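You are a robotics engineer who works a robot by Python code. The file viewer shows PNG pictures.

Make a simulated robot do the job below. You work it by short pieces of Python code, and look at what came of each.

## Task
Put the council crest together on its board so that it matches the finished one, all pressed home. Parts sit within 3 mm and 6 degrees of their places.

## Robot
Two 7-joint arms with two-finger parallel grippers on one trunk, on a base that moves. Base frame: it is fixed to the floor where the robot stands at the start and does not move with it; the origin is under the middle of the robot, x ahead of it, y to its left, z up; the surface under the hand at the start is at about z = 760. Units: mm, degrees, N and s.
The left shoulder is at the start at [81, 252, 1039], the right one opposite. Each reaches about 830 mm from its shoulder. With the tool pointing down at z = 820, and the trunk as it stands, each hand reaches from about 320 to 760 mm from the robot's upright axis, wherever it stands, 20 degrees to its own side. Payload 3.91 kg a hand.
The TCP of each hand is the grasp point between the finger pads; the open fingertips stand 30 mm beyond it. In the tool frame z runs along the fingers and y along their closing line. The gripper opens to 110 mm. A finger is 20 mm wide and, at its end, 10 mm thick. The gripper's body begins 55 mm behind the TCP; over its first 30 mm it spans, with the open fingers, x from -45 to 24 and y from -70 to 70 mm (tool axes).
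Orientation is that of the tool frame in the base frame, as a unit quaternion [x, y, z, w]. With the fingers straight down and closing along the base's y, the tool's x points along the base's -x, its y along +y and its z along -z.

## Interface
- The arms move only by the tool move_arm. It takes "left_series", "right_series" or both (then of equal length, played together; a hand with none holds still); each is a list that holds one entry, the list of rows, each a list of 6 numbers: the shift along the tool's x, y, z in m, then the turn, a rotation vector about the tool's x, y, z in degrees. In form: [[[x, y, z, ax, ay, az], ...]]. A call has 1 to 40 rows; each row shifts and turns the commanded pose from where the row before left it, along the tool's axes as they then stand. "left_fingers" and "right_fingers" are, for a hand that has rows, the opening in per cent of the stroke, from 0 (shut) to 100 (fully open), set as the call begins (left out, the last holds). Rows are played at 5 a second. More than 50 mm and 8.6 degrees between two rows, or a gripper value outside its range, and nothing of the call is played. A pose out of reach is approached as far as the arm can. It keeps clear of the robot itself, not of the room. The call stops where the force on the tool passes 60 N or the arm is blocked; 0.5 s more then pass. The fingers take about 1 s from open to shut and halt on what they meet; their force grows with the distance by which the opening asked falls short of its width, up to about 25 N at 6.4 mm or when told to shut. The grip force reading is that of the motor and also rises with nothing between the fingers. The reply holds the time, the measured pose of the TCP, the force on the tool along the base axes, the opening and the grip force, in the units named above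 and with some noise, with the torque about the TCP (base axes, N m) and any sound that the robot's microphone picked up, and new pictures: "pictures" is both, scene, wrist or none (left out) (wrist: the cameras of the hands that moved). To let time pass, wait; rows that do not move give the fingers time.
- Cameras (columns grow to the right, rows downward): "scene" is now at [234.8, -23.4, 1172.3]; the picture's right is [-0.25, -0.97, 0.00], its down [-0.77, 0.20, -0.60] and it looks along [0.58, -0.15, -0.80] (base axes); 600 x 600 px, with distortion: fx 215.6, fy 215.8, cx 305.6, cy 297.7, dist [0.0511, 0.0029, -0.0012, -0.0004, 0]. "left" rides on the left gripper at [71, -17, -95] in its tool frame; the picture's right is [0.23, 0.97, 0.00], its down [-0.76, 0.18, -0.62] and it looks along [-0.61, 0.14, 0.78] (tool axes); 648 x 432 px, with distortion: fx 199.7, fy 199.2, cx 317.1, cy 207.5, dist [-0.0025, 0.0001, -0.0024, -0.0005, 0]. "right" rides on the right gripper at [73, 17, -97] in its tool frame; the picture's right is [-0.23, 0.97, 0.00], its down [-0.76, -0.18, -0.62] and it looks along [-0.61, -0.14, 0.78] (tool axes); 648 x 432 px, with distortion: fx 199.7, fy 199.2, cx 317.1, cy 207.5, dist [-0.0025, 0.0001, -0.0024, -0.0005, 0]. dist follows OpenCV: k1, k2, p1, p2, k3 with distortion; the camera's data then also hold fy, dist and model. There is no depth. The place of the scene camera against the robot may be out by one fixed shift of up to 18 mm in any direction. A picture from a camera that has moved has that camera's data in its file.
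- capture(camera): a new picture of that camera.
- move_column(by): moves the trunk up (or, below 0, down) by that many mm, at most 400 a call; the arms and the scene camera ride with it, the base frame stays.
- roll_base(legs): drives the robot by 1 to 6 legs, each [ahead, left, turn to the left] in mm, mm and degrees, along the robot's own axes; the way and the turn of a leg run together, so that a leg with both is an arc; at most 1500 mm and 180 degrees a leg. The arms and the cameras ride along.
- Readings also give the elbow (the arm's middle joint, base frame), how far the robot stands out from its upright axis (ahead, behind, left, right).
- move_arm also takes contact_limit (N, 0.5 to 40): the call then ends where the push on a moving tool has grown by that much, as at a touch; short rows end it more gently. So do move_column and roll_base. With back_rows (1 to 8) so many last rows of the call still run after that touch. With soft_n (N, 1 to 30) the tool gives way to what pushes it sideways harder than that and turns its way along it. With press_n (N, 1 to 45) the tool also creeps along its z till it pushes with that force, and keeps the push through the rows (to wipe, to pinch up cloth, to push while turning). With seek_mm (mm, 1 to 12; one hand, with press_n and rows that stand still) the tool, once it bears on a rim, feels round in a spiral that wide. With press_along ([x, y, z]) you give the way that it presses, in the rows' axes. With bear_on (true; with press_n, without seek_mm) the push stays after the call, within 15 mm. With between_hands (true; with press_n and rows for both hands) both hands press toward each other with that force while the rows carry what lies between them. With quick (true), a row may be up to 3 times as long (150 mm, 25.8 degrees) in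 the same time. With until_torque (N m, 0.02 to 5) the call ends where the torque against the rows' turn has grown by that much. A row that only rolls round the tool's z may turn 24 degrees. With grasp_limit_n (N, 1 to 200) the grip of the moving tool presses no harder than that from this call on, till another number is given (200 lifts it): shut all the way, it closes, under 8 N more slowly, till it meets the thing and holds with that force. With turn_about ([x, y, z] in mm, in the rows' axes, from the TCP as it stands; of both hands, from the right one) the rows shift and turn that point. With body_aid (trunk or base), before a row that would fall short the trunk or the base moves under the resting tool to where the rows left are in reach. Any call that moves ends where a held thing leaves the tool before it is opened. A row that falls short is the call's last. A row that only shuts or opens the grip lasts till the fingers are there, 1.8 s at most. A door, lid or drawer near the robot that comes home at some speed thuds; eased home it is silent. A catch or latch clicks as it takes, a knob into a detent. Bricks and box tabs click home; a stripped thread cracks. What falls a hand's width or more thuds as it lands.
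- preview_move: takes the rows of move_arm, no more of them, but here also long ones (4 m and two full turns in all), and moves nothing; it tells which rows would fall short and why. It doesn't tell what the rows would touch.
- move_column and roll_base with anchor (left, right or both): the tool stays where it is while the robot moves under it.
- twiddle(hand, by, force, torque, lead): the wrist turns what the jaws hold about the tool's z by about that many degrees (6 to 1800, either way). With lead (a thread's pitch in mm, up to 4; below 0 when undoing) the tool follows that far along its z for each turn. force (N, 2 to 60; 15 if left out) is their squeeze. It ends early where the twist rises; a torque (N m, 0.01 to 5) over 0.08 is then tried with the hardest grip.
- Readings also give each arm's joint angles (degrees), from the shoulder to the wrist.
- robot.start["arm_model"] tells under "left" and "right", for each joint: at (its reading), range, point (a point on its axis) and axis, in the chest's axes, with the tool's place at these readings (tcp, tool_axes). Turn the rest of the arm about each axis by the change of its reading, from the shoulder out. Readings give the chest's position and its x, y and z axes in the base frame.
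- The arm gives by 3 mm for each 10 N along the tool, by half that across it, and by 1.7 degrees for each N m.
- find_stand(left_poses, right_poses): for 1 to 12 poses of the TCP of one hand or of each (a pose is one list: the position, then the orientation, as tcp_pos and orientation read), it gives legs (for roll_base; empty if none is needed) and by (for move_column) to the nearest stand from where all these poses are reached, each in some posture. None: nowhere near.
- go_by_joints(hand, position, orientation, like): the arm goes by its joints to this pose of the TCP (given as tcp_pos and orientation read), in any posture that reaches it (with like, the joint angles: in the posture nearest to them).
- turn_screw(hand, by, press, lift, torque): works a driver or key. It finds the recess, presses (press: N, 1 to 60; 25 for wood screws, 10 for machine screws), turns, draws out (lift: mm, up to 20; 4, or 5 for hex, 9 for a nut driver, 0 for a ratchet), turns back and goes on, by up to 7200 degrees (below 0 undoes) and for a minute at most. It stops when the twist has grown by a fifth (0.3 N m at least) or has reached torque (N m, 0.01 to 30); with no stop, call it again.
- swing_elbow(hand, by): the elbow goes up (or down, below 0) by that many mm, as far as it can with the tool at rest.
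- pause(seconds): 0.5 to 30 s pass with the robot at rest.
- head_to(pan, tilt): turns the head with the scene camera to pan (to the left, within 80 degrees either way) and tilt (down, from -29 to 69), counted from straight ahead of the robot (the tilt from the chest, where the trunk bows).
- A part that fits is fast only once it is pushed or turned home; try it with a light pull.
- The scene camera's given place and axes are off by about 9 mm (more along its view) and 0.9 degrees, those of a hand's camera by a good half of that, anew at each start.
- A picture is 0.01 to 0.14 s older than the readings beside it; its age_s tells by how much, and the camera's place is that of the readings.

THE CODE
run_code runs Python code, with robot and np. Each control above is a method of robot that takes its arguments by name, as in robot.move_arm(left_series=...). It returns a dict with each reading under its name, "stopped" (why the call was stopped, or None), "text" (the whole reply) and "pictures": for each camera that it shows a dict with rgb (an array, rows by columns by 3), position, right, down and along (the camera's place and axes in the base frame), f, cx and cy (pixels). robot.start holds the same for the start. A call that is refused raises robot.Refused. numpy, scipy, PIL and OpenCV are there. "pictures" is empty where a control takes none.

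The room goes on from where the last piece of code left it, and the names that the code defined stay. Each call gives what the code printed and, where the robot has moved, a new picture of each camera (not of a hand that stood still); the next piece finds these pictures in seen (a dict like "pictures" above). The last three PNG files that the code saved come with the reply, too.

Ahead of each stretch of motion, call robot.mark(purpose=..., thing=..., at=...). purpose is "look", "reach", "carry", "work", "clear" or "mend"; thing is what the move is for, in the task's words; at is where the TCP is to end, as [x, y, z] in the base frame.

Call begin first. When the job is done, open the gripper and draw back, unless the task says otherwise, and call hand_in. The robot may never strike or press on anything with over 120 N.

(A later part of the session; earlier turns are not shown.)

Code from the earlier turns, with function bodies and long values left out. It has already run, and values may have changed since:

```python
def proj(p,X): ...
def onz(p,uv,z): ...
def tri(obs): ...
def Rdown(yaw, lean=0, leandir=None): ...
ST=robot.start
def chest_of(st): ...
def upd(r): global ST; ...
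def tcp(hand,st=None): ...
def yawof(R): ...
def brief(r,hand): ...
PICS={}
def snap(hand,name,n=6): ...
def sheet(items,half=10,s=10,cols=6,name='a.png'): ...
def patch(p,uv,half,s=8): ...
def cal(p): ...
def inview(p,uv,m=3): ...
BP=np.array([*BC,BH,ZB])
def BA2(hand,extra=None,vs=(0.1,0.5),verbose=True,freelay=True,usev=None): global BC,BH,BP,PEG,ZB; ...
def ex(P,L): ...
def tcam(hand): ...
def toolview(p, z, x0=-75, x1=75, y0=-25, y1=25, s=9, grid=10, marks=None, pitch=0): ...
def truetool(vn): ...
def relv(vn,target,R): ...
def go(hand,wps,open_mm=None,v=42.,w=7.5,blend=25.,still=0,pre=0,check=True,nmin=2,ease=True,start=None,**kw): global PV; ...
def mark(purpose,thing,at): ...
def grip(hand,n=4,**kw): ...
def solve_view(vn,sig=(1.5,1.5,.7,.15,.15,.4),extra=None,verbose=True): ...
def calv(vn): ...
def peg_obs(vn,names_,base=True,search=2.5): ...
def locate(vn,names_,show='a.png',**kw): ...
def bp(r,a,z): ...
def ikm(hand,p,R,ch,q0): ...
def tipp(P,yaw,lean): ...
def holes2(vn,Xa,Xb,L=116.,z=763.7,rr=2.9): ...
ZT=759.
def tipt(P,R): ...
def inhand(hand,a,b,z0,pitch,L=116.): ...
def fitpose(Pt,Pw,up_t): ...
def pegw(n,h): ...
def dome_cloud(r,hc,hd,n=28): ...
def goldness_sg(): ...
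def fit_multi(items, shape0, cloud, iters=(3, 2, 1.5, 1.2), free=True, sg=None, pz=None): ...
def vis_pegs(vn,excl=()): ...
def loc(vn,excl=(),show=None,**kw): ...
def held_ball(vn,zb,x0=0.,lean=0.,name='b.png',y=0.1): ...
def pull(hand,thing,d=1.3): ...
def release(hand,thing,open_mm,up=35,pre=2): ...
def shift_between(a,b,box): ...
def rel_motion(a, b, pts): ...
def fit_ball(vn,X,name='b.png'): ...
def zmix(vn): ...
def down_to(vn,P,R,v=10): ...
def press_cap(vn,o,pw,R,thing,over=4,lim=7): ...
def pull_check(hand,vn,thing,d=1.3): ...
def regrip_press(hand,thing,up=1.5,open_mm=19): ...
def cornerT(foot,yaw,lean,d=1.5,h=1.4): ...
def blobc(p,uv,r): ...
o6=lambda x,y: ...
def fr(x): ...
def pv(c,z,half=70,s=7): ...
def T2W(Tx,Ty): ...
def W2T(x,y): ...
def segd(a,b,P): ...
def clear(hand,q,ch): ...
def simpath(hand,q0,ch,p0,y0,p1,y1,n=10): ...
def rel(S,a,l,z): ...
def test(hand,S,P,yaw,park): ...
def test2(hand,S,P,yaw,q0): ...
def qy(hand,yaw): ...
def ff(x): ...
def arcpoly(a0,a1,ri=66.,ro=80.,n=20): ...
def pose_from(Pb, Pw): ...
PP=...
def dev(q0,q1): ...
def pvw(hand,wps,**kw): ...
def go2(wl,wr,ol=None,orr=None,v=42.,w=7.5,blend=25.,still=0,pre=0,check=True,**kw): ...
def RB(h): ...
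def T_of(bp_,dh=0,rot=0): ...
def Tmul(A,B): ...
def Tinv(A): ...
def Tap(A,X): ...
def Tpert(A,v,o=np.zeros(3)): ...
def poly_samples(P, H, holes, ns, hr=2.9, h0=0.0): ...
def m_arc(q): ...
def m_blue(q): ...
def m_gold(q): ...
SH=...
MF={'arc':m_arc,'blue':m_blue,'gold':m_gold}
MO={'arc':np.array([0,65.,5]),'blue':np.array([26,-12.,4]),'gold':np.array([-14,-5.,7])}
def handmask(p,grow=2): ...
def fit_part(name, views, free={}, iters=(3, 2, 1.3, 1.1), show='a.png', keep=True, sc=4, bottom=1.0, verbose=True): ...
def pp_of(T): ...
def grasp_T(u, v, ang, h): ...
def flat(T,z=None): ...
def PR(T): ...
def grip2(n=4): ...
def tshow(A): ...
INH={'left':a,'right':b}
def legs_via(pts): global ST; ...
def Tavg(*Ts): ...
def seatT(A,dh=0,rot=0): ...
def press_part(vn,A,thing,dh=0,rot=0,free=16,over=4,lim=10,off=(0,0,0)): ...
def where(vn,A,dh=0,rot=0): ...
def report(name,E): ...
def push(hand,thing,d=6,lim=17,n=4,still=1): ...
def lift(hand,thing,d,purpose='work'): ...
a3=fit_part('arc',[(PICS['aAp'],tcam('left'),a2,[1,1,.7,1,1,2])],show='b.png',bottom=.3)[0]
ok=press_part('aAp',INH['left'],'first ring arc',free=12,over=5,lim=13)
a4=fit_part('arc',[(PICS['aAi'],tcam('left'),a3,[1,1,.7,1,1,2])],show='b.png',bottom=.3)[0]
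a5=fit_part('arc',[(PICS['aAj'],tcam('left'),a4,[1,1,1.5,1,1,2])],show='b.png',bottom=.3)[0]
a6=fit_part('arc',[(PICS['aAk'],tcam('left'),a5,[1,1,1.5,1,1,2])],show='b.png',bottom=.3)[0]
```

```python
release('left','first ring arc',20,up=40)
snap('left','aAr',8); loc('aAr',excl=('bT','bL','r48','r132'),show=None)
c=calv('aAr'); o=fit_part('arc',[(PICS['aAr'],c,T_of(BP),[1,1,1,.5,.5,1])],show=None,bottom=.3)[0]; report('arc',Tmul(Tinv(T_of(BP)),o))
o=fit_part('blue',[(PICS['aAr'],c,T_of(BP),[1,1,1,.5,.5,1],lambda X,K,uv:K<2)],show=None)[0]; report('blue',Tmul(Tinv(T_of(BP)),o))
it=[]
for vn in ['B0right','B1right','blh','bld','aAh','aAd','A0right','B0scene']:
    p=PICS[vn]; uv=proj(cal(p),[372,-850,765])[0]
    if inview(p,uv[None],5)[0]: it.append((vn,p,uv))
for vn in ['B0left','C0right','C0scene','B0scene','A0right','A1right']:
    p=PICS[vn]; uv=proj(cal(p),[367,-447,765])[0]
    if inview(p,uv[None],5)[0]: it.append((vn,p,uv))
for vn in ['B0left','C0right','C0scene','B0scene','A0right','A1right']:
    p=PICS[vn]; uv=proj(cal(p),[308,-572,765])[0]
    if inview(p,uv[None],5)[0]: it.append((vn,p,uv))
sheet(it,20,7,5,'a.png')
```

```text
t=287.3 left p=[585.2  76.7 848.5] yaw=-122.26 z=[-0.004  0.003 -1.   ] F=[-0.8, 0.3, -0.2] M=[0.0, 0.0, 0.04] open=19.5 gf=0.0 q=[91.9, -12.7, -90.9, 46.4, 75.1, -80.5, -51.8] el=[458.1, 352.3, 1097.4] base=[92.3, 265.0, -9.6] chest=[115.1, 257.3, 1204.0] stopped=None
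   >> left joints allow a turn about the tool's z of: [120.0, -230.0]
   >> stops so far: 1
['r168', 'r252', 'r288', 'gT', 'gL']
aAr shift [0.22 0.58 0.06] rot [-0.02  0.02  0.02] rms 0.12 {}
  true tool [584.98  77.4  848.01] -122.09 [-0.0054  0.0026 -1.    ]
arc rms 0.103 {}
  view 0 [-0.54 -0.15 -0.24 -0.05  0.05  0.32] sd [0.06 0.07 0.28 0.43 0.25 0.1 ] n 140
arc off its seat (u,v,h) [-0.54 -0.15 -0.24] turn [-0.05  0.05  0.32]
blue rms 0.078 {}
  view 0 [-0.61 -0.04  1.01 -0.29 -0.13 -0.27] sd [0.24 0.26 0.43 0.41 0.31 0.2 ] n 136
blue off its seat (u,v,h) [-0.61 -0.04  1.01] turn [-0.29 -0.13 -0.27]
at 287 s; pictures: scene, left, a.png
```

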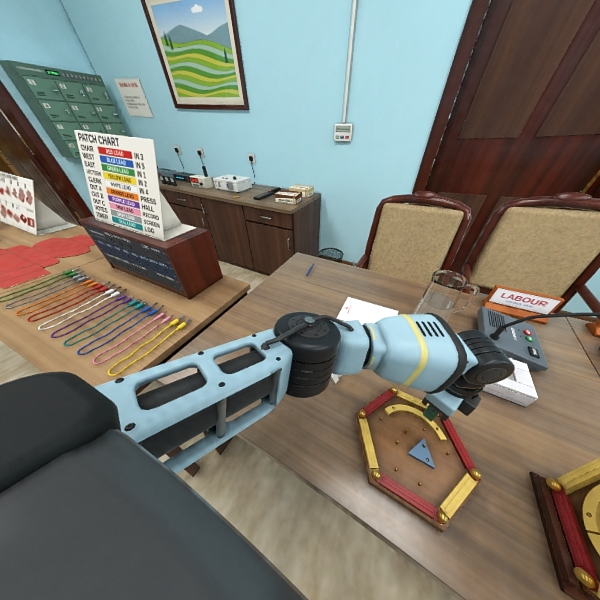

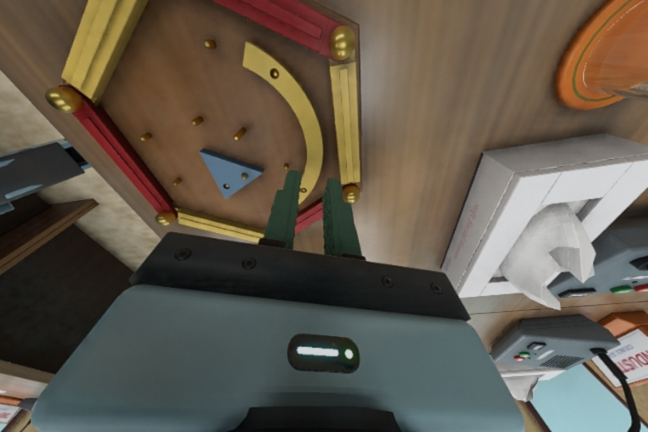

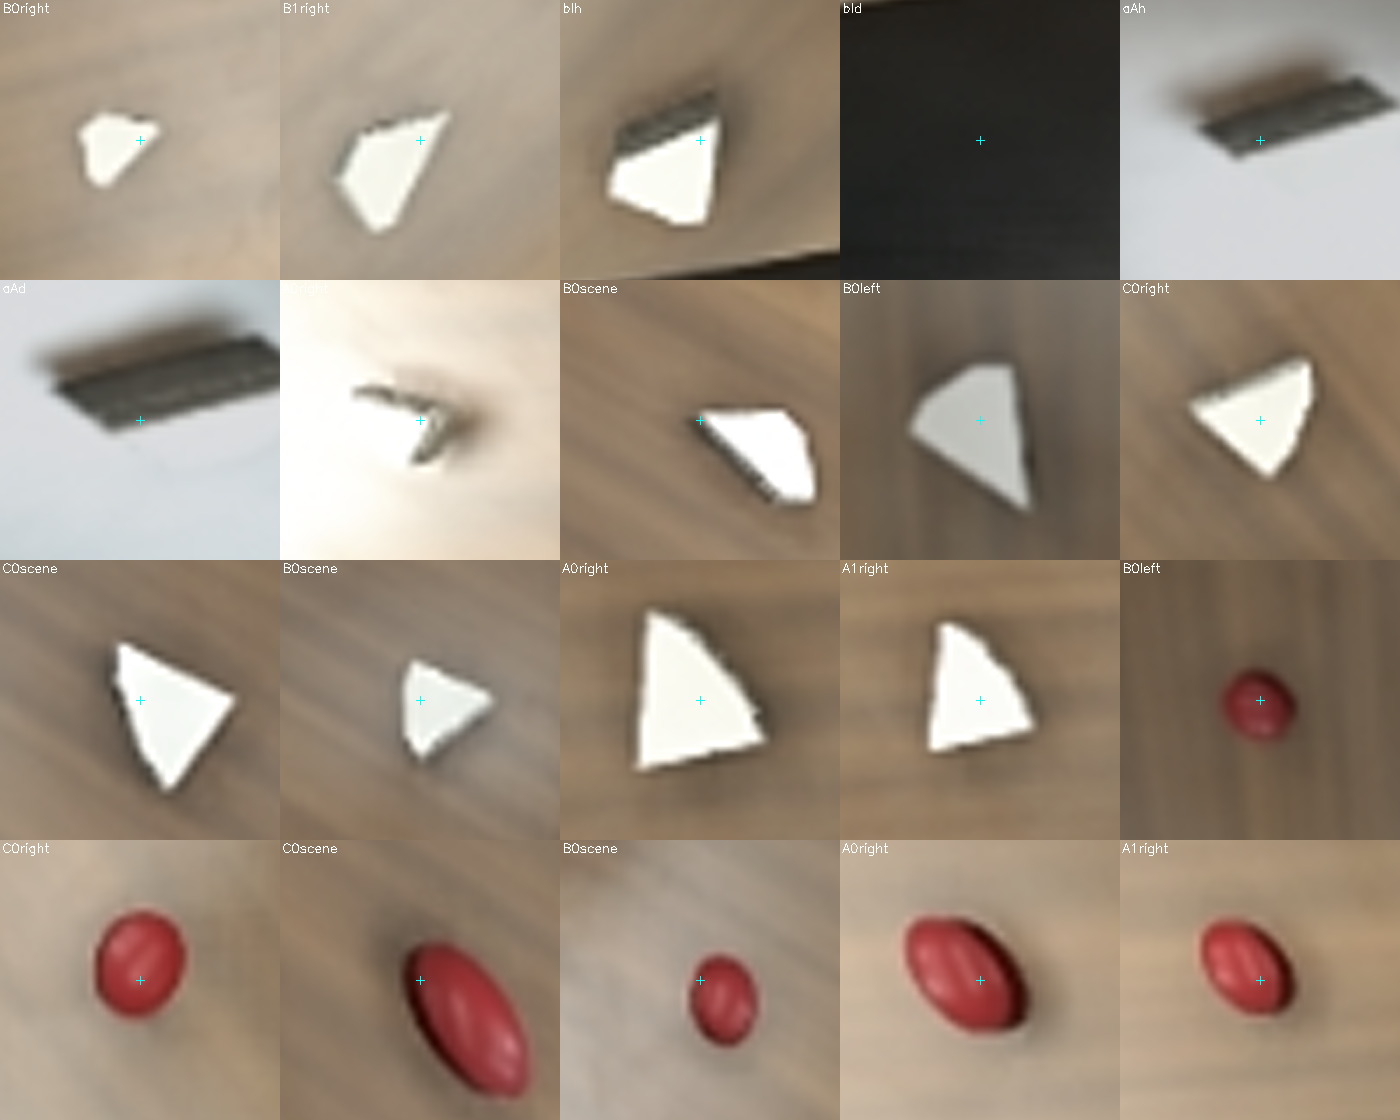

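```python
def m_cap(q): return poly_samples(np.array([[q['au'],q['av']],[q['lu'],q['lv']],[q['blu'],q['bv']],[q['bru'],q['bv']+q['db']],[q['ru'],q['rv']]]),q['H']+q['h0'],[],[20,7,12,7,20],h0=q['h0'])
SH['scap']=dict(au=24,av=20.5,lu=13,lv=2,blu=17,bv=-6,bru=31,db=0,ru=33.5,rv=1,H=9.,h0=0.); SH['bcap']=dict(au=-14,av=35.5,lu=-31,lv=4,blu=-22,bv=0,bru=-6,db=0,ru=4,rv=5,H=9.,h0=0.)
MF['scap']=MF['bcap']=m_cap; MO['scap']=np.array([24,4.,5]); MO['bcap']=np.array([-14,14.,5])
def pix(vn,X,dx,dy): uv=proj(cal(PICS[vn]),X)[0]; return uv+(np.array([dx,dy])-140)/7
Xs=[372,-850,765]; ap=onz(cal(PICS['B1right']),pix('B1right',Xs,449-280,112),768)[0]; bs=onz(cal(PICS['B1right']),pix('B1right',Xs,356-280,208),768)[0]; print(ap,bs)
PP['scap']=pose_from([(24,20.5),(24,-6)],[ap,bs])
Xb=[367,-447,765]; ap=onz(cal(PICS['B0left']),pix('B0left',Xb,1030-840,512-280),768)[0]; bs=onz(cal(PICS['B0left']),pix('B0left',Xb,955-840,380-280),768)[0]; print(ap,bs)
PP['bcap']=pose_from([(-14,35.5),(-14,0)],[ap,bs]); print(PP['scap'],PP['bcap'])
FC=dict(lu=2,lv=2,blu=2,bv=2,bru=2,ru=2,rv=2,H=2); TAB2=[2,2,.5,.1,.1,6]
o=fit_part('scap',[(PICS[v],cal(PICS[v]),T_of(PP['scap']),TAB2) for v in ['blh','B1right','B0right','A5right']],free=FC,iters=(2.5,2,1.5,1.2,1.1))
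for T in o: print(pp_of(T).round(1))
PP['scap']=pp_of(o[0]); PP['scap'][3]=ZT
o=fit_part('bcap',[(PICS[v],cal(PICS[v]),T_of(PP['bcap']),TAB2) for v in ['B0left','C0right','A0right','A5right']],free=FC,iters=(2.5,2,1.5,1.2,1.1),show='b.png')
for T in o: print(pp_of(T).round(1))
PP['bcap']=pp_of(o[0]); PP['bcap'][3]=ZT
```

```text
[ 371.72969729 -842.87032254  768.        ] [ 370.96637393 -869.02549845  768.        ]
[ 376.69195216 -468.23076605  768.        ] [ 363.33586915 -437.74120209  768.        ]
[ 347.14675293 -862.49469721   88.328331    759.        ] [ 350.06822224 -442.34493084  -66.34397343  759.        ]
scap rms 0.095 {'lu': (13.36, 0.79), 'lv': (2.19, 1.03), 'blu': (16.4, 1.07), 'bv': (-6.06, 0.34), 'bru': (31.87, 0.82), 'ru': (34.16, 0.68), 'rv': (-1.33, 0.75), 'H': (8.39, 0.81)}
  view 0 [-0.24  0.46 -0.15  0.01  0.   -1.25] sd [0.6  0.8  0.51 0.1  0.1  1.72] n 66
  view 1 [-0.25  0.37 -0.01 -0.    0.   -1.07] sd [0.53 0.46 0.5  0.1  0.1  1.91] n 56
  view 2 [-1.08  0.4   0.04  0.   -0.   -1.66] sd [0.49 0.37 0.5  0.1  0.1  1.83] n 56
  view 3 [-0.17  0.76 -0.05 -0.   -0.   -3.73] sd [0.59 1.2  0.49 0.1  0.1  3.39] n 56
[ 346.9 -861.5   87.1  758.9]
[ 346.9 -861.7   87.3  759. ]
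[ 346.  -861.4   86.7  759. ]
[ 346.8 -860.2   84.6  759. ]
bcap rms 0.079 {'lu': (-29.85, 0.75), 'lv': (5.64, 0.76), 'blu': (-21.57, 1.34), 'bv': (1.77, 0.37), 'bru': (-5.5, 1.06), 'ru': (3.61, 0.72), 'rv': (5.83, 0.61), 'H': (8.54, 1.7)}
  view 0 [ 0.63 -0.81 -0.01 -0.    0.    0.88] sd [0.7  0.35 0.5  0.1  0.1  1.32] n 56
  view 1 [ 0.62 -2.41  0.04 -0.    0.    0.82] sd [0.7  0.77 0.5  0.1  0.1  1.44] n 56
  view 2 [ 0.64 -1.01 -0.03 -0.    0.    1.52] sd [0.53 0.74 0.5  0.1  0.1  1.33] n 56
  view 3 [ 0.56 -1.29 -0.02 -0.   -0.    0.4 ] sd [0.55 0.87 0.5  0.1  0.1  1.41] n 56
[ 349.1 -442.1  -65.5  759. ]
[ 348.4 -440.7  -65.5  759. ]
[ 348.9 -442.2  -64.8  759. ]
[ 349.  -441.5  -65.9  759. ]
at 287 s; pictures: a.png, b.png
```

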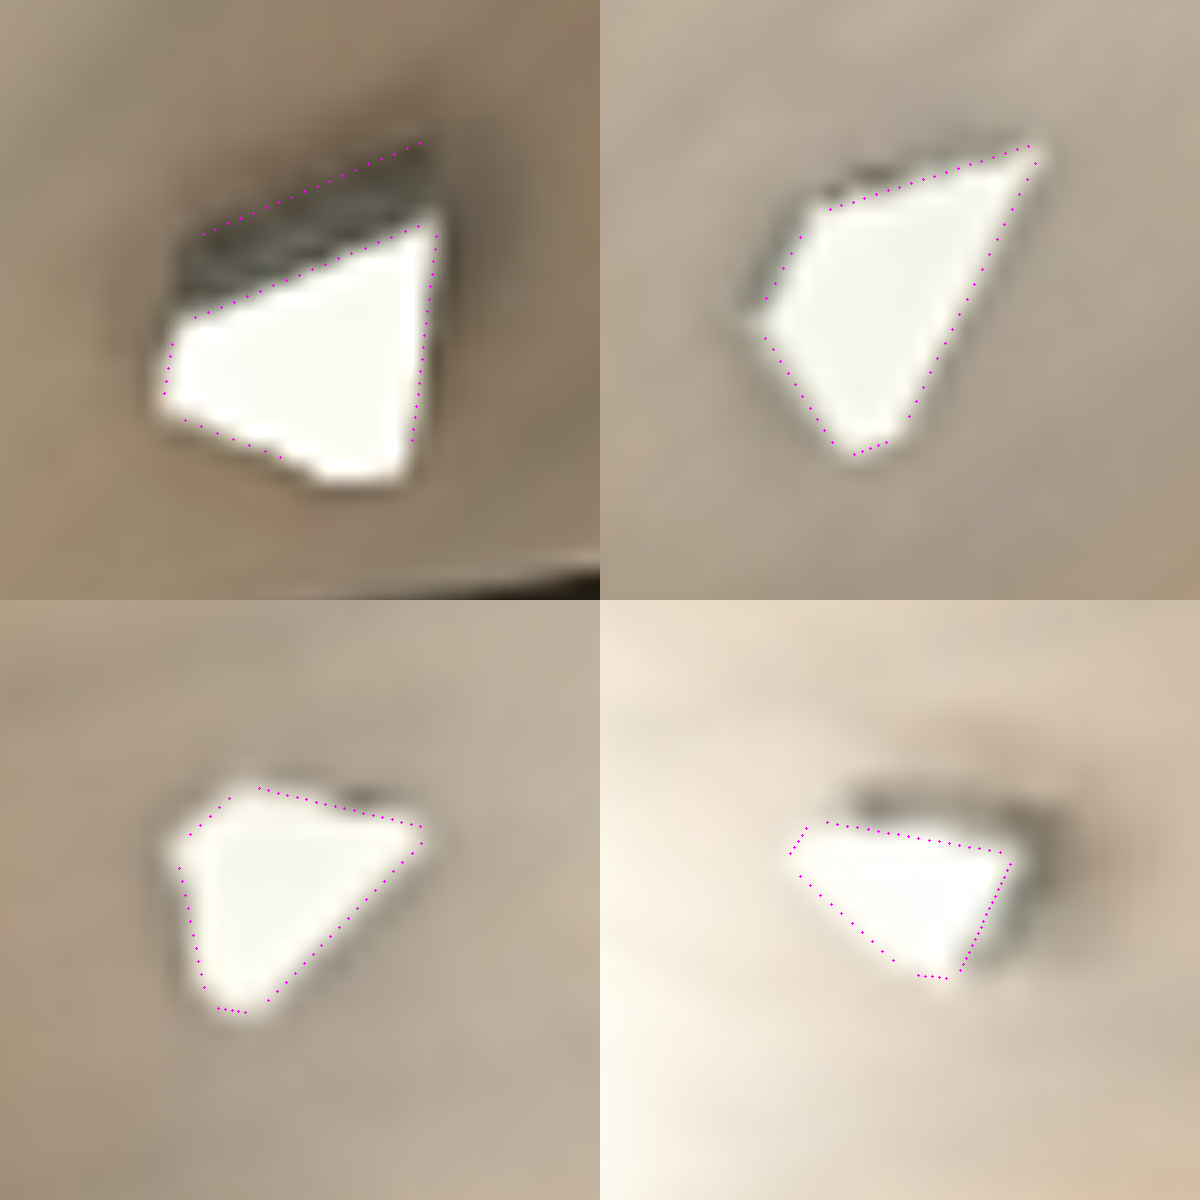

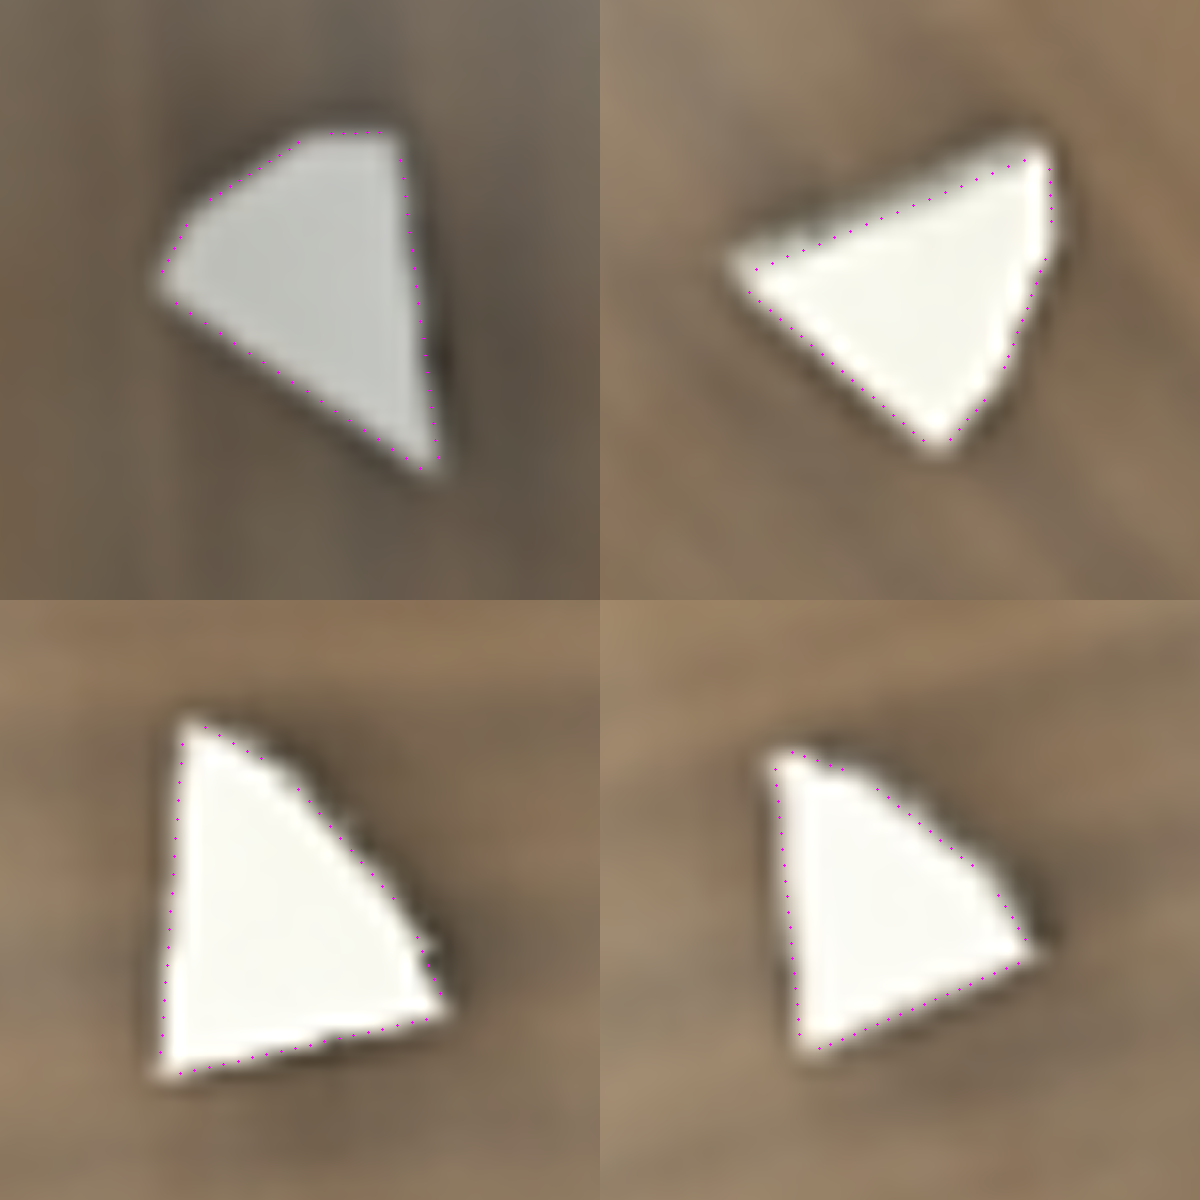

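```python
snap('right','D1right',8)
Sx=W2T(*ST['robot x, y, heading'][:2]); pl,Rl=tcp('left')
mark('reach','sun (left hand) and small snow cap (right hand)',[308,-572,792])
r=go('left',[(pl+[-10,40,110],Rdown(-115)),(rel(Sx,420,160,1095),Rdown(-85))],open_mm=40,blend=60)
print(clear('left',np.array(ST['left_joint angles']),chest_of(ST)))
S1=np.array([30,-620.])
if r['stopped'] is None and min(ST['left_elbow'][2],ST['right_elbow'][2])>1130:
    r=upd(robot.roll_base(legs=legs_via([S1]))); brief(r,'left'); brief(r,'right'); print(W2T(*ST['robot x, y, heading'][:2]))
```

```text
t=290.1 left p=[ 532.9  351.6 1094.1] yaw=-84.97 z=[ 0.  0. -1.] F=[-0.3, 0.9, 0.6] M=[0.0, -0.01, -0.01] open=39.3 gf=0.1 q=[114.5, 40.9, -78.7, 115.1, 98.8, -101.2, 0.3] el=[477.9, 651.1, 1221.2] base=[92.3, 265.0, -9.6] chest=[117.2, 257.8, 1201.3] stopped=None
   >> left joints allow a turn about the tool's z of: [170.0, -170.0]
   >> stops so far: 1
[650, 574, 470]
t=298.2 left p=[ 358.  -534.1 1093.2] yaw=-85.70 z=[ 0.001  0.001 -1.   ] F=[0.2, 0.5, 0.3] M=[0.01, 0.01, 0.0] open=39.3 gf=0.1 q=[114.5, 40.8, -78.7, 115.1, 98.8, -101.2, 0.3] el=[306.1, -234.7, 1221.1] base=[-85.5, -611.8, -10.5] chest=[-58.8, -622.5, 1201.0] stopped=None
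   >> stops so far: 1
t=298.2 right p=[ 306.1 -982.7 1095.4] yaw=164.26 z=[-0.001 -0.004 -1.   ] F=[0.3, -1.0, 0.0] M=[0.03, 0.02, -0.04] open=46.2 gf=0.1 q=[124.4, 56.6, -91.8, 109.7, 100.5, -96.9, -121.3] el=[68.2, -1166.4, 1244.8] base=[-85.5, -611.8, -10.5] chest=[-58.8, -622.5, 1201.0] stopped=None
   >> stops so far: 1
[  19.12745411 -617.44929387]
at 298 s; pictures: scene, right, left
```

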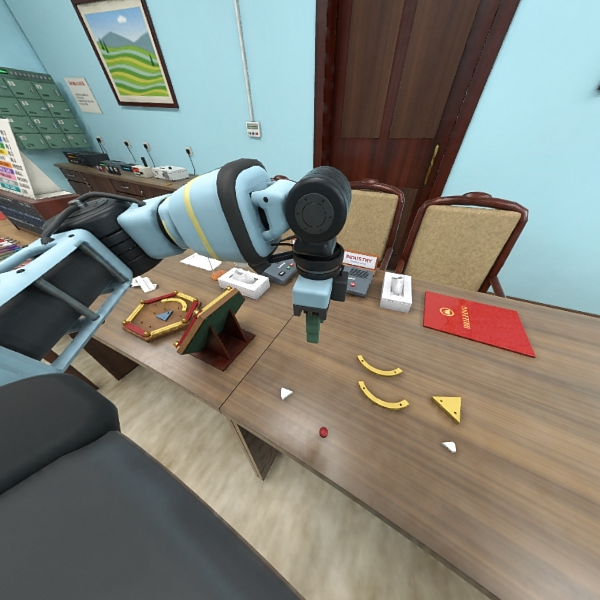

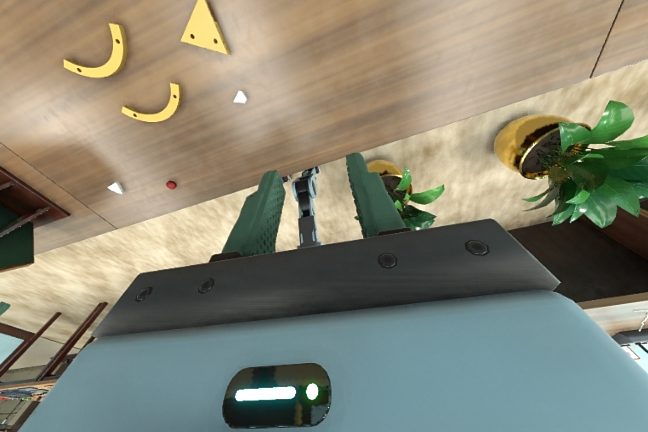

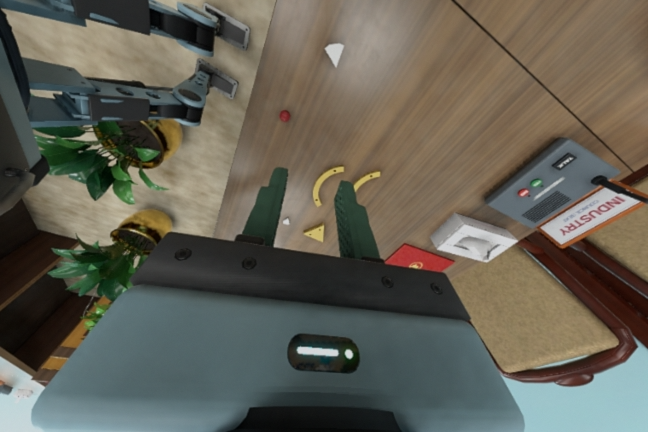

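```python
snap('right','E0right',8); snap('left','E0left',8)
def redc(p,uv,r):
    t,U,V=patch(p,uv,r); m=(t[...,0]>t[...,1]*1.9); return np.array([U[m].mean(),V[m].mean()])
Xsun=tri([(cal(PICS[v]),redc(PICS[v],proj(cal(PICS[v]),[308,-572,765])[0],14)) for v in ['E0left','E0right','B0left','C0right','A0right']]); print(Xsun)
GS=grasp_T(24,7.2,270,32.7); tS=Tmul(T_of(PP['scap']),GS); print(tS[1],yawof(PR(tS)[1]))
mark('reach','sun (left hand) and small snow cap (right hand)',np.r_[Xsun[:2],835])
r=go2([(np.r_[Xsun[:2],835],Rdown(-60))],[(np.r_[tS[1][:2],835],PR(tS)[1])],ol=38,orr=42)
print(clear('left',np.array(ST['left_joint angles']),chest_of(ST)))
snap('left','suh',10); snap('right','sch',10)
sheet([('sun',PICS['suh'],proj(cal(PICS['suh']),Xsun)[0]),('cap',PICS['sch'],proj(cal(PICS['sch']),tS[1]-[0,0,28])[0])],30,10,2,'a.png')
```

```text
[ 306.15246399 -574.30537476  762.63203471]
[ 371.18745088 -855.53667904  791.7       ] -182.91980394162388
t=300.6 left p=[ 306.9 -574.4  834.9] yaw=-60.00 z=[-0.002  0.004 -1.   ] F=[0.3, -1.0, 0.7] M=[0.0, -0.02, -0.02] open=37.8 gf=0.1 q=[88.5, 33.5, -96.2, 114.4, 65.8, -81.5, 34.3] el=[302.5, -272.9, 1082.7] base=[-85.5, -611.7, -10.5] chest=[-60.0, -623.2, 1202.8] stopped=None
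   >> left joints allow a turn about the tool's z of: [210.0, -160.0]
   >> right joints allow a turn about the tool's z of: [300.0, -50.0]
   >> stops so far: 1
t=300.6 right p=[ 372.9 -854.2  833.6] yaw=177.02 z=[ 0.004 -0.002 -1.   ] F=[0.0, -0.5, -0.3] M=[0.01, -0.03, 0.02] open=42.0 gf=0.0 q=[98.1, 30.8, -102.3, 91.8, 78.2, -71.9, -123.5] el=[175.2, -1070.8, 1124.5] base=[-85.5, -611.7, -10.5] chest=[-60.0, -623.2, 1202.8] stopped=None
   >> left joints allow a turn about the tool's z of: [210.0, -160.0]
   >> right joints allow a turn about the tool's z of: [300.0, -50.0]
   >> stops so far: 1
[68, 78, 275]
at 301 s; pictures: scene, right, left, a.png
```

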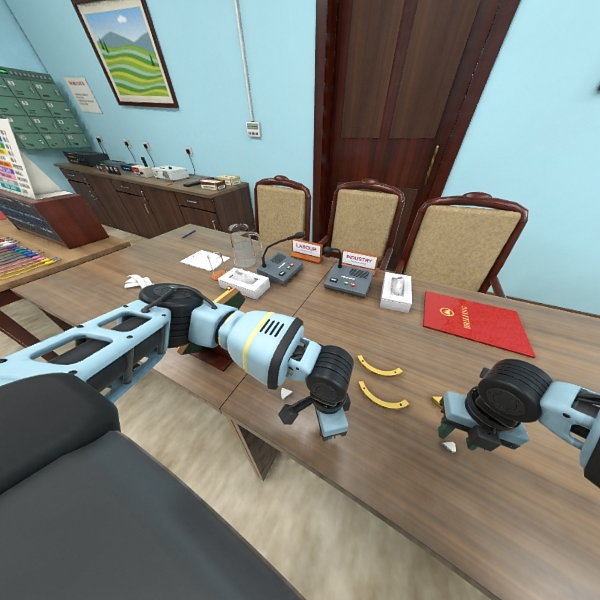

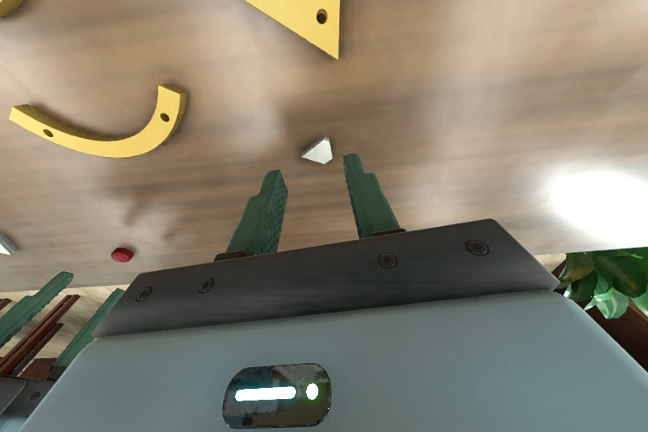

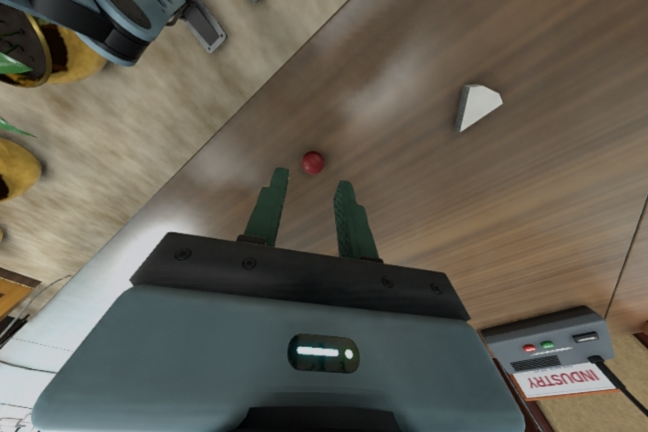

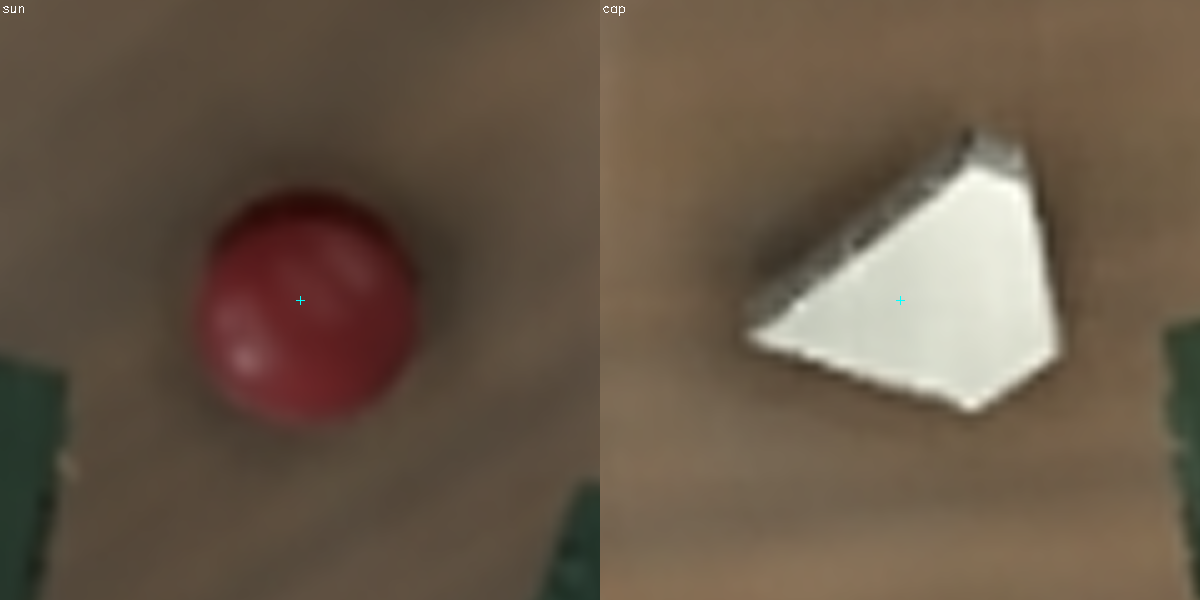

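```python
def sun_cloud(r,hc,hd,n=32):
    a=np.arange(n)*2*np.pi/n; o=[np.c_[r*np.cos(a),r*np.sin(a),np.zeros(n)]]
    Rs=(r*r+hd*hd)/(2*hd)
    for rr in r*np.array([1,.93,.83,.7,.55,.35,.1]): o.append(np.c_[rr*np.cos(a),rr*np.sin(a),np.full(n,hc+hd-Rs+np.sqrt(max(Rs*Rs-rr*rr,0)))])
    return np.vstack(o)
X0=np.array([306.2,-574.3,759.2]); vs=['suh','sch','E0left','C0right','A0right']
items=[(PICS[v],cal(PICS[v]),X0,np.eye(3),None) for v in vs]
sh,Ps,outl,rms=fit_multi(items,np.array([11,5,4.]),sun_cloud,sg=(-.3,1,.8)); print(sh.round(2),Ps.round(1),rms)
sheet([(v,PICS[v],o.mean(0),o) for v,o in zip(vs,outl)],16,9,5,'a.png'); SUN=sh; Psun=Ps[0]
o=fit_part('scap',[(PICS[v],cal(PICS[v]),T_of(PP['scap']),TAB2) for v in ['sch','blh','B1right','E0right']],free=FC,iters=(2.5,2,1.5,1.2,1.1),show='b.png')
for T in o: print(pp_of(T).round(1))
TS_h=o[0]
```

```text
[10.41  6.91  5.34] [[ 307.3 -574.3  759.2]
 [ 306.9 -574.5  759.2]
 [ 304.9 -574.2  759.2]
 [ 305.7 -573.8  759.2]
 [ 306.4 -575.8  759.2]] 0.13572220385980457
scap rms 0.086 {'lu': (13.51, 0.39), 'lv': (2.3, 0.44), 'blu': (16.79, 0.52), 'bv': (-5.69, 0.22), 'bru': (32.06, 0.5), 'ru': (34.57, 0.44), 'rv': (-1.39, 0.45), 'H': (8.43, 0.67)}
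  view 0 [ 0.69  0.08 -0.11  0.    0.   -0.83] sd [0.45 0.22 0.49 0.1  0.1  1.03] n 79
  view 1 [-0.3  -0.01  0.07  0.    0.   -0.68] sd [0.48 0.69 0.48 0.1  0.1  1.25] n 65
  view 2 [-0.21 -0.21 -0.01  0.    0.   -0.67] sd [0.39 0.37 0.5  0.1  0.1  1.53] n 56
  view 3 [ 1.42 -0.1   0.01  0.    0.   -1.11] sd [0.32 0.42 0.5  0.1  0.1  1.34] n 56
[ 347.5 -861.1   86.2  758.9]
[ 346.5 -861.2   86.4  759.1]
[ 346.6 -861.4   86.4  759. ]
[ 348.2 -861.2   86.   759. ]
at 301 s; pictures: a.png, b.png
```

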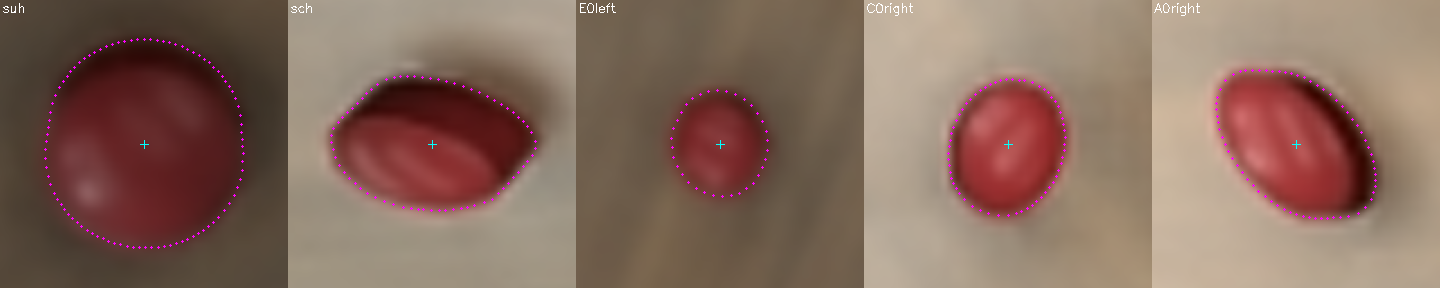

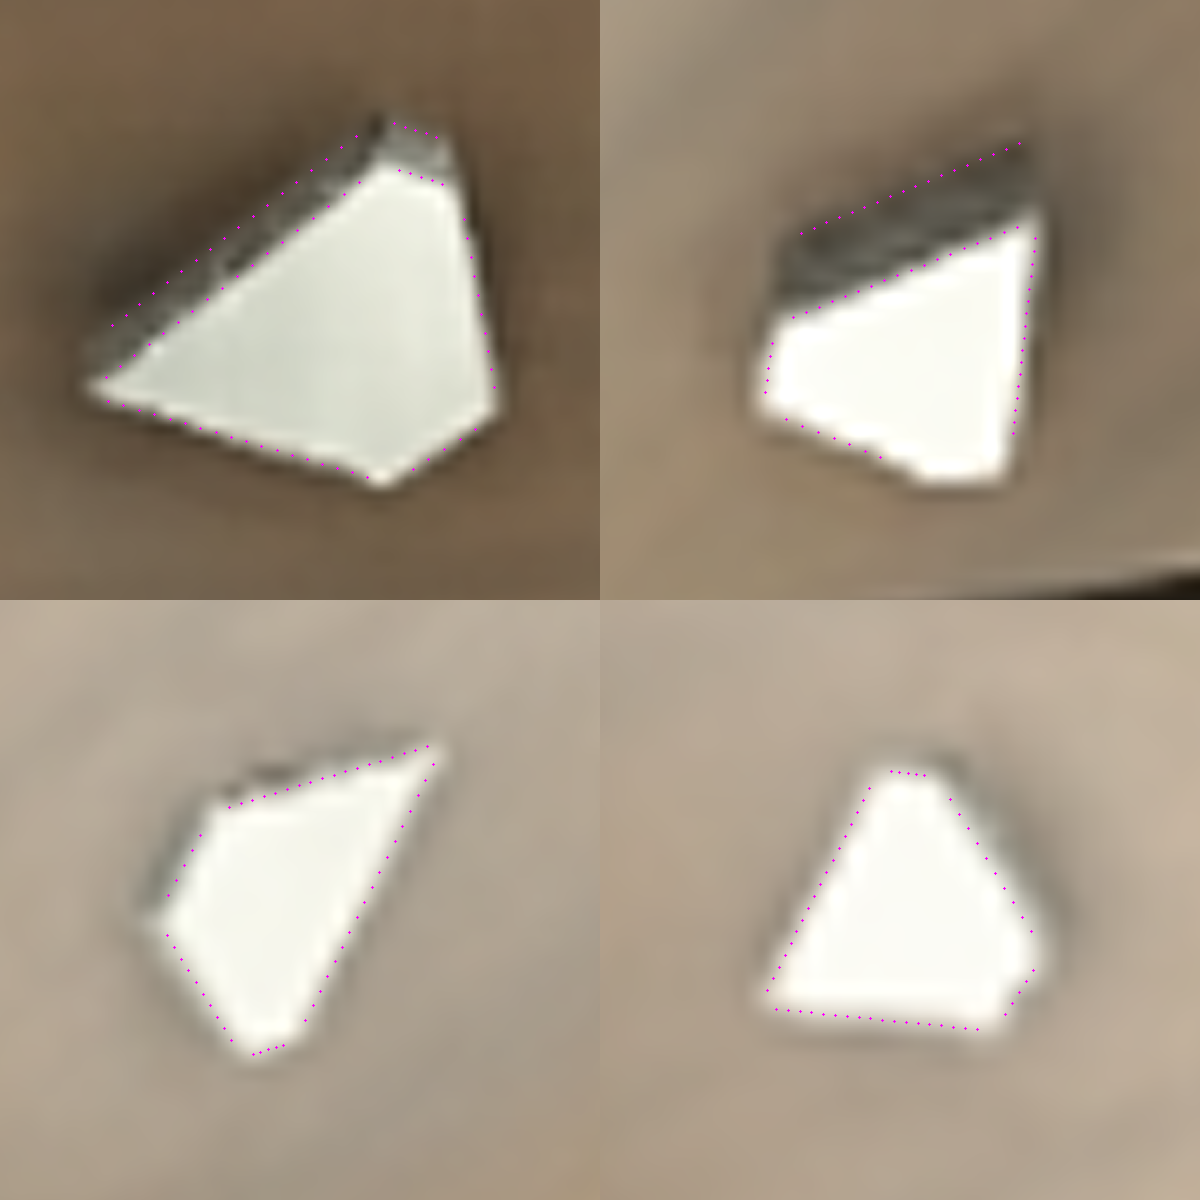

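```python
GS=grasp_T(24.2,7.4,270,32.6); tS=Tmul(flat(TS_h,759.3),GS)
wl=relv('suh',np.r_[Psun[:2],759.2+32.3],Rdown(-60)); wr=relv('sch',*PR(tS)); print(wl[0].round(1),wr[0].round(1),yawof(wr[1]))
print(truetool('suh')[0].round(1),PICS['suh']['tcp'],truetool('sch')[0].round(1),PICS['sch']['tcp'])
mark('reach','sun (left hand) and small snow cap (right hand)',wl[0])
r=go2([wl],[wr],v=11)
snap('left','sud',10); snap('right','scd',10)
def sun_in_hand(vn,z,x0=(0,0),show='a.png',free=False):
    p=PICS[vn]; hm=handmask(p); mk=lambda q:~hm[np.round(q[:,1]).astype(int),np.round(q[:,0]).astype(int)]
    Rm=np.diag([1.,-1,-1]); sh,Ps,outl,rms=fit_multi([(p,tcam(p['hand']),np.array([x0[0],x0[1],z]),Rm,mk)],SUN,sun_cloud,free=free,sg=(-.3,1,.8))
    print('sun in hand',Ps[0].round(2),sh.round(2),round(rms,2))
    if show: sheet([(vn,p,outl[0].mean(0),outl[0][mk(outl[0])])],24,12,1,show)
    return Ps[0]
zl=zmix('sud')-759.2; print(truetool('sud')[0].round(1),PICS['sud']['tcp'],truetool('scd')[0].round(1),PICS['scd']['tcp'])
sun_in_hand('sud',zl)
b=fit_part('scap',[(PICS['scd'],tcam('right'),Tinv(GS),[2,2,.5,.3,.3,3])],show='b.png')[0]; tshow(b)
```

```text
[ 307.4 -575.4  790.9] [ 372.9 -855.8  791.4] -183.7098075257299
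[ 306.7 -573.2  835.5] [ 306.9 -574.4  834.9] [ 372.3 -853.8  834.1] [ 372.9 -854.2  833.6]
t=302.3 left p=[ 306.7 -575.5  791.3] yaw=-60.10 z=[-0.002  0.001 -1.   ] F=[0.1, 0.8, 0.4] M=[0.0, 0.0, -0.03] open=37.8 gf=0.0 q=[84.5, 32.2, -98.0, 109.8, 61.5, -77.9, 32.7] el=[292.2, -278.4, 1060.8] base=[-85.5, -611.7, -10.5] chest=[-58.2, -622.3, 1201.9] stopped=None
   >> left joints allow a turn about the tool's z of: [220.0, -180.0]
   >> right joints allow a turn about the tool's z of: [350.0, -50.0]
   >> stops so far: 1
t=302.3 right p=[ 373.3 -855.9  792. ] yaw=176.45 z=[ 0.004 -0.    -1.   ] F=[-0.3, 0.3, 0.8] M=[0.02, 0.01, 0.0] open=42.0 gf=0.0 q=[94.8, 29.1, -104.4, 87.5, 76.2, -67.8, -124.0] el=[177.0, -1058.2, 1106.7] base=[-85.5, -611.7, -10.5] chest=[-58.2, -622.3, 1201.9] stopped=None
   >> left joints allow a turn about the tool's z of: [220.0, -180.0]
   >> right joints allow a turn about the tool's z of: [350.0, -50.0]
   >> stops so far: 1
[ 305.8 -574.4  791.9] [ 306.7 -575.5  791.3] [ 371.3 -854.5  793.1] [ 373.3 -855.9  792. ]
sun in hand [ 0.04 -0.42 32.42] [10.41  6.91  5.34] 0.25
scap rms 0.158 {}
  view 0 [ 0.3  -0.71 -0.5  -0.   -0.09  0.03] sd [0.24 0.07 0.44 0.29 0.3  0.39] n 79
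TCP in part [23.94  8.11 33.1 ] tool y angle -90.03 tilt [-0.09  0.  ]
at 302 s; pictures: scene, right, left, a.png, b.png
```

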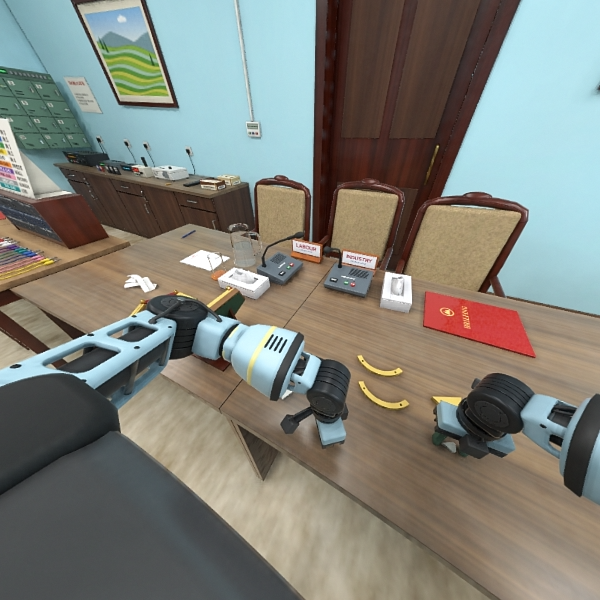

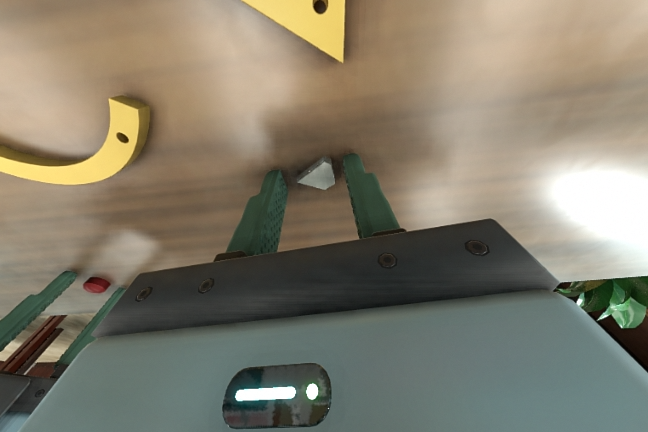

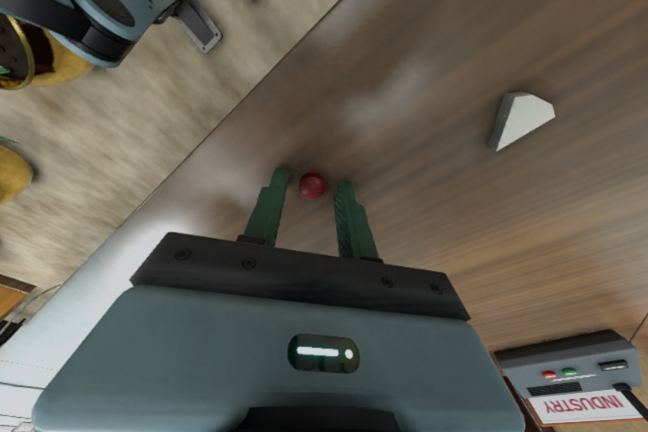

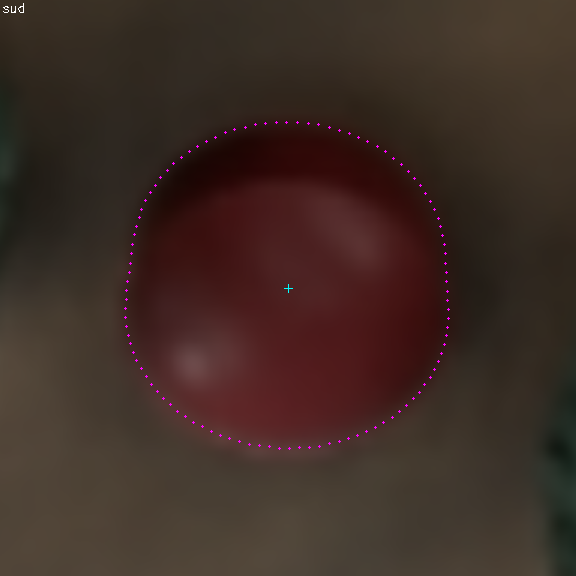

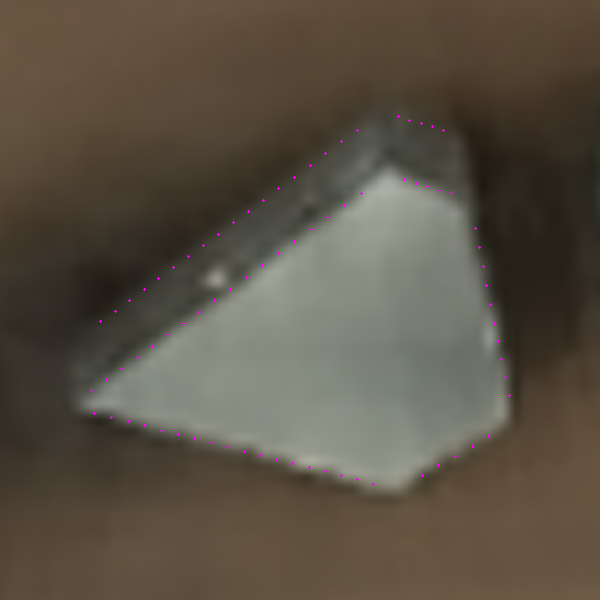

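```python
grip2(4)
snap('left','sug',10); snap('right','scg',10)
oS=sun_in_hand('sug',32.4)
b=fit_part('scap',[(PICS['scg'],tcam('right'),b,[2,2,.3,.5,.5,3])],show='b.png')[0]; tshow(b); INH['right']=b
```

```text
t=303.7 left p=[ 306.7 -575.6  791.3] yaw=-60.10 z=[-0.002  0.001 -1.   ] F=[0.0, -0.2, 0.0] M=[-0.01, 0.01, 0.0] open=20.0 gf=24.7 q=[84.5, 32.2, -98.0, 109.8, 61.5, -77.9, 32.7] el=[292.2, -278.4, 1060.8] base=[-85.5, -611.7, -10.5] chest=[-58.2, -622.3, 1201.9] stopped=None
   >> left joints allow a turn about the tool's z of: [220.0, -180.0]
   >> right joints allow a turn about the tool's z of: [350.0, -50.0]
   >> stops so far: 1
t=303.7 right p=[ 373.2 -856.   791.8] yaw=176.45 z=[ 0.004 -0.    -1.   ] F=[-0.3, -0.3, 0.1] M=[-0.02, 0.01, 0.01] open=25.1 gf=24.8 q=[94.8, 29.1, -104.4, 87.5, 76.2, -67.8, -124.1] el=[177.0, -1058.2, 1106.7] base=[-85.5, -611.7, -10.5] chest=[-58.2, -622.3, 1201.9] stopped=None
   >> left joints allow a turn about the tool's z of: [220.0, -180.0]
   >> right joints allow a turn about the tool's z of: [350.0, -50.0]
   >> stops so far: 1
sun in hand [ 0.13 -0.22 32.4 ] [10.41  6.91  5.34] 0.24
scap rms 0.184 {}
  view 0 [-0.41  0.95 -0.05  0.01 -0.18  0.67] sd [0.17 0.11 0.28 0.46 0.44 0.59] n 64
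TCP in part [24.48  7.16 33.15] tool y angle -90.7 tilt [-0.27 -0.01]
at 304 s; pictures: scene, right, left, a.png, b.png
```

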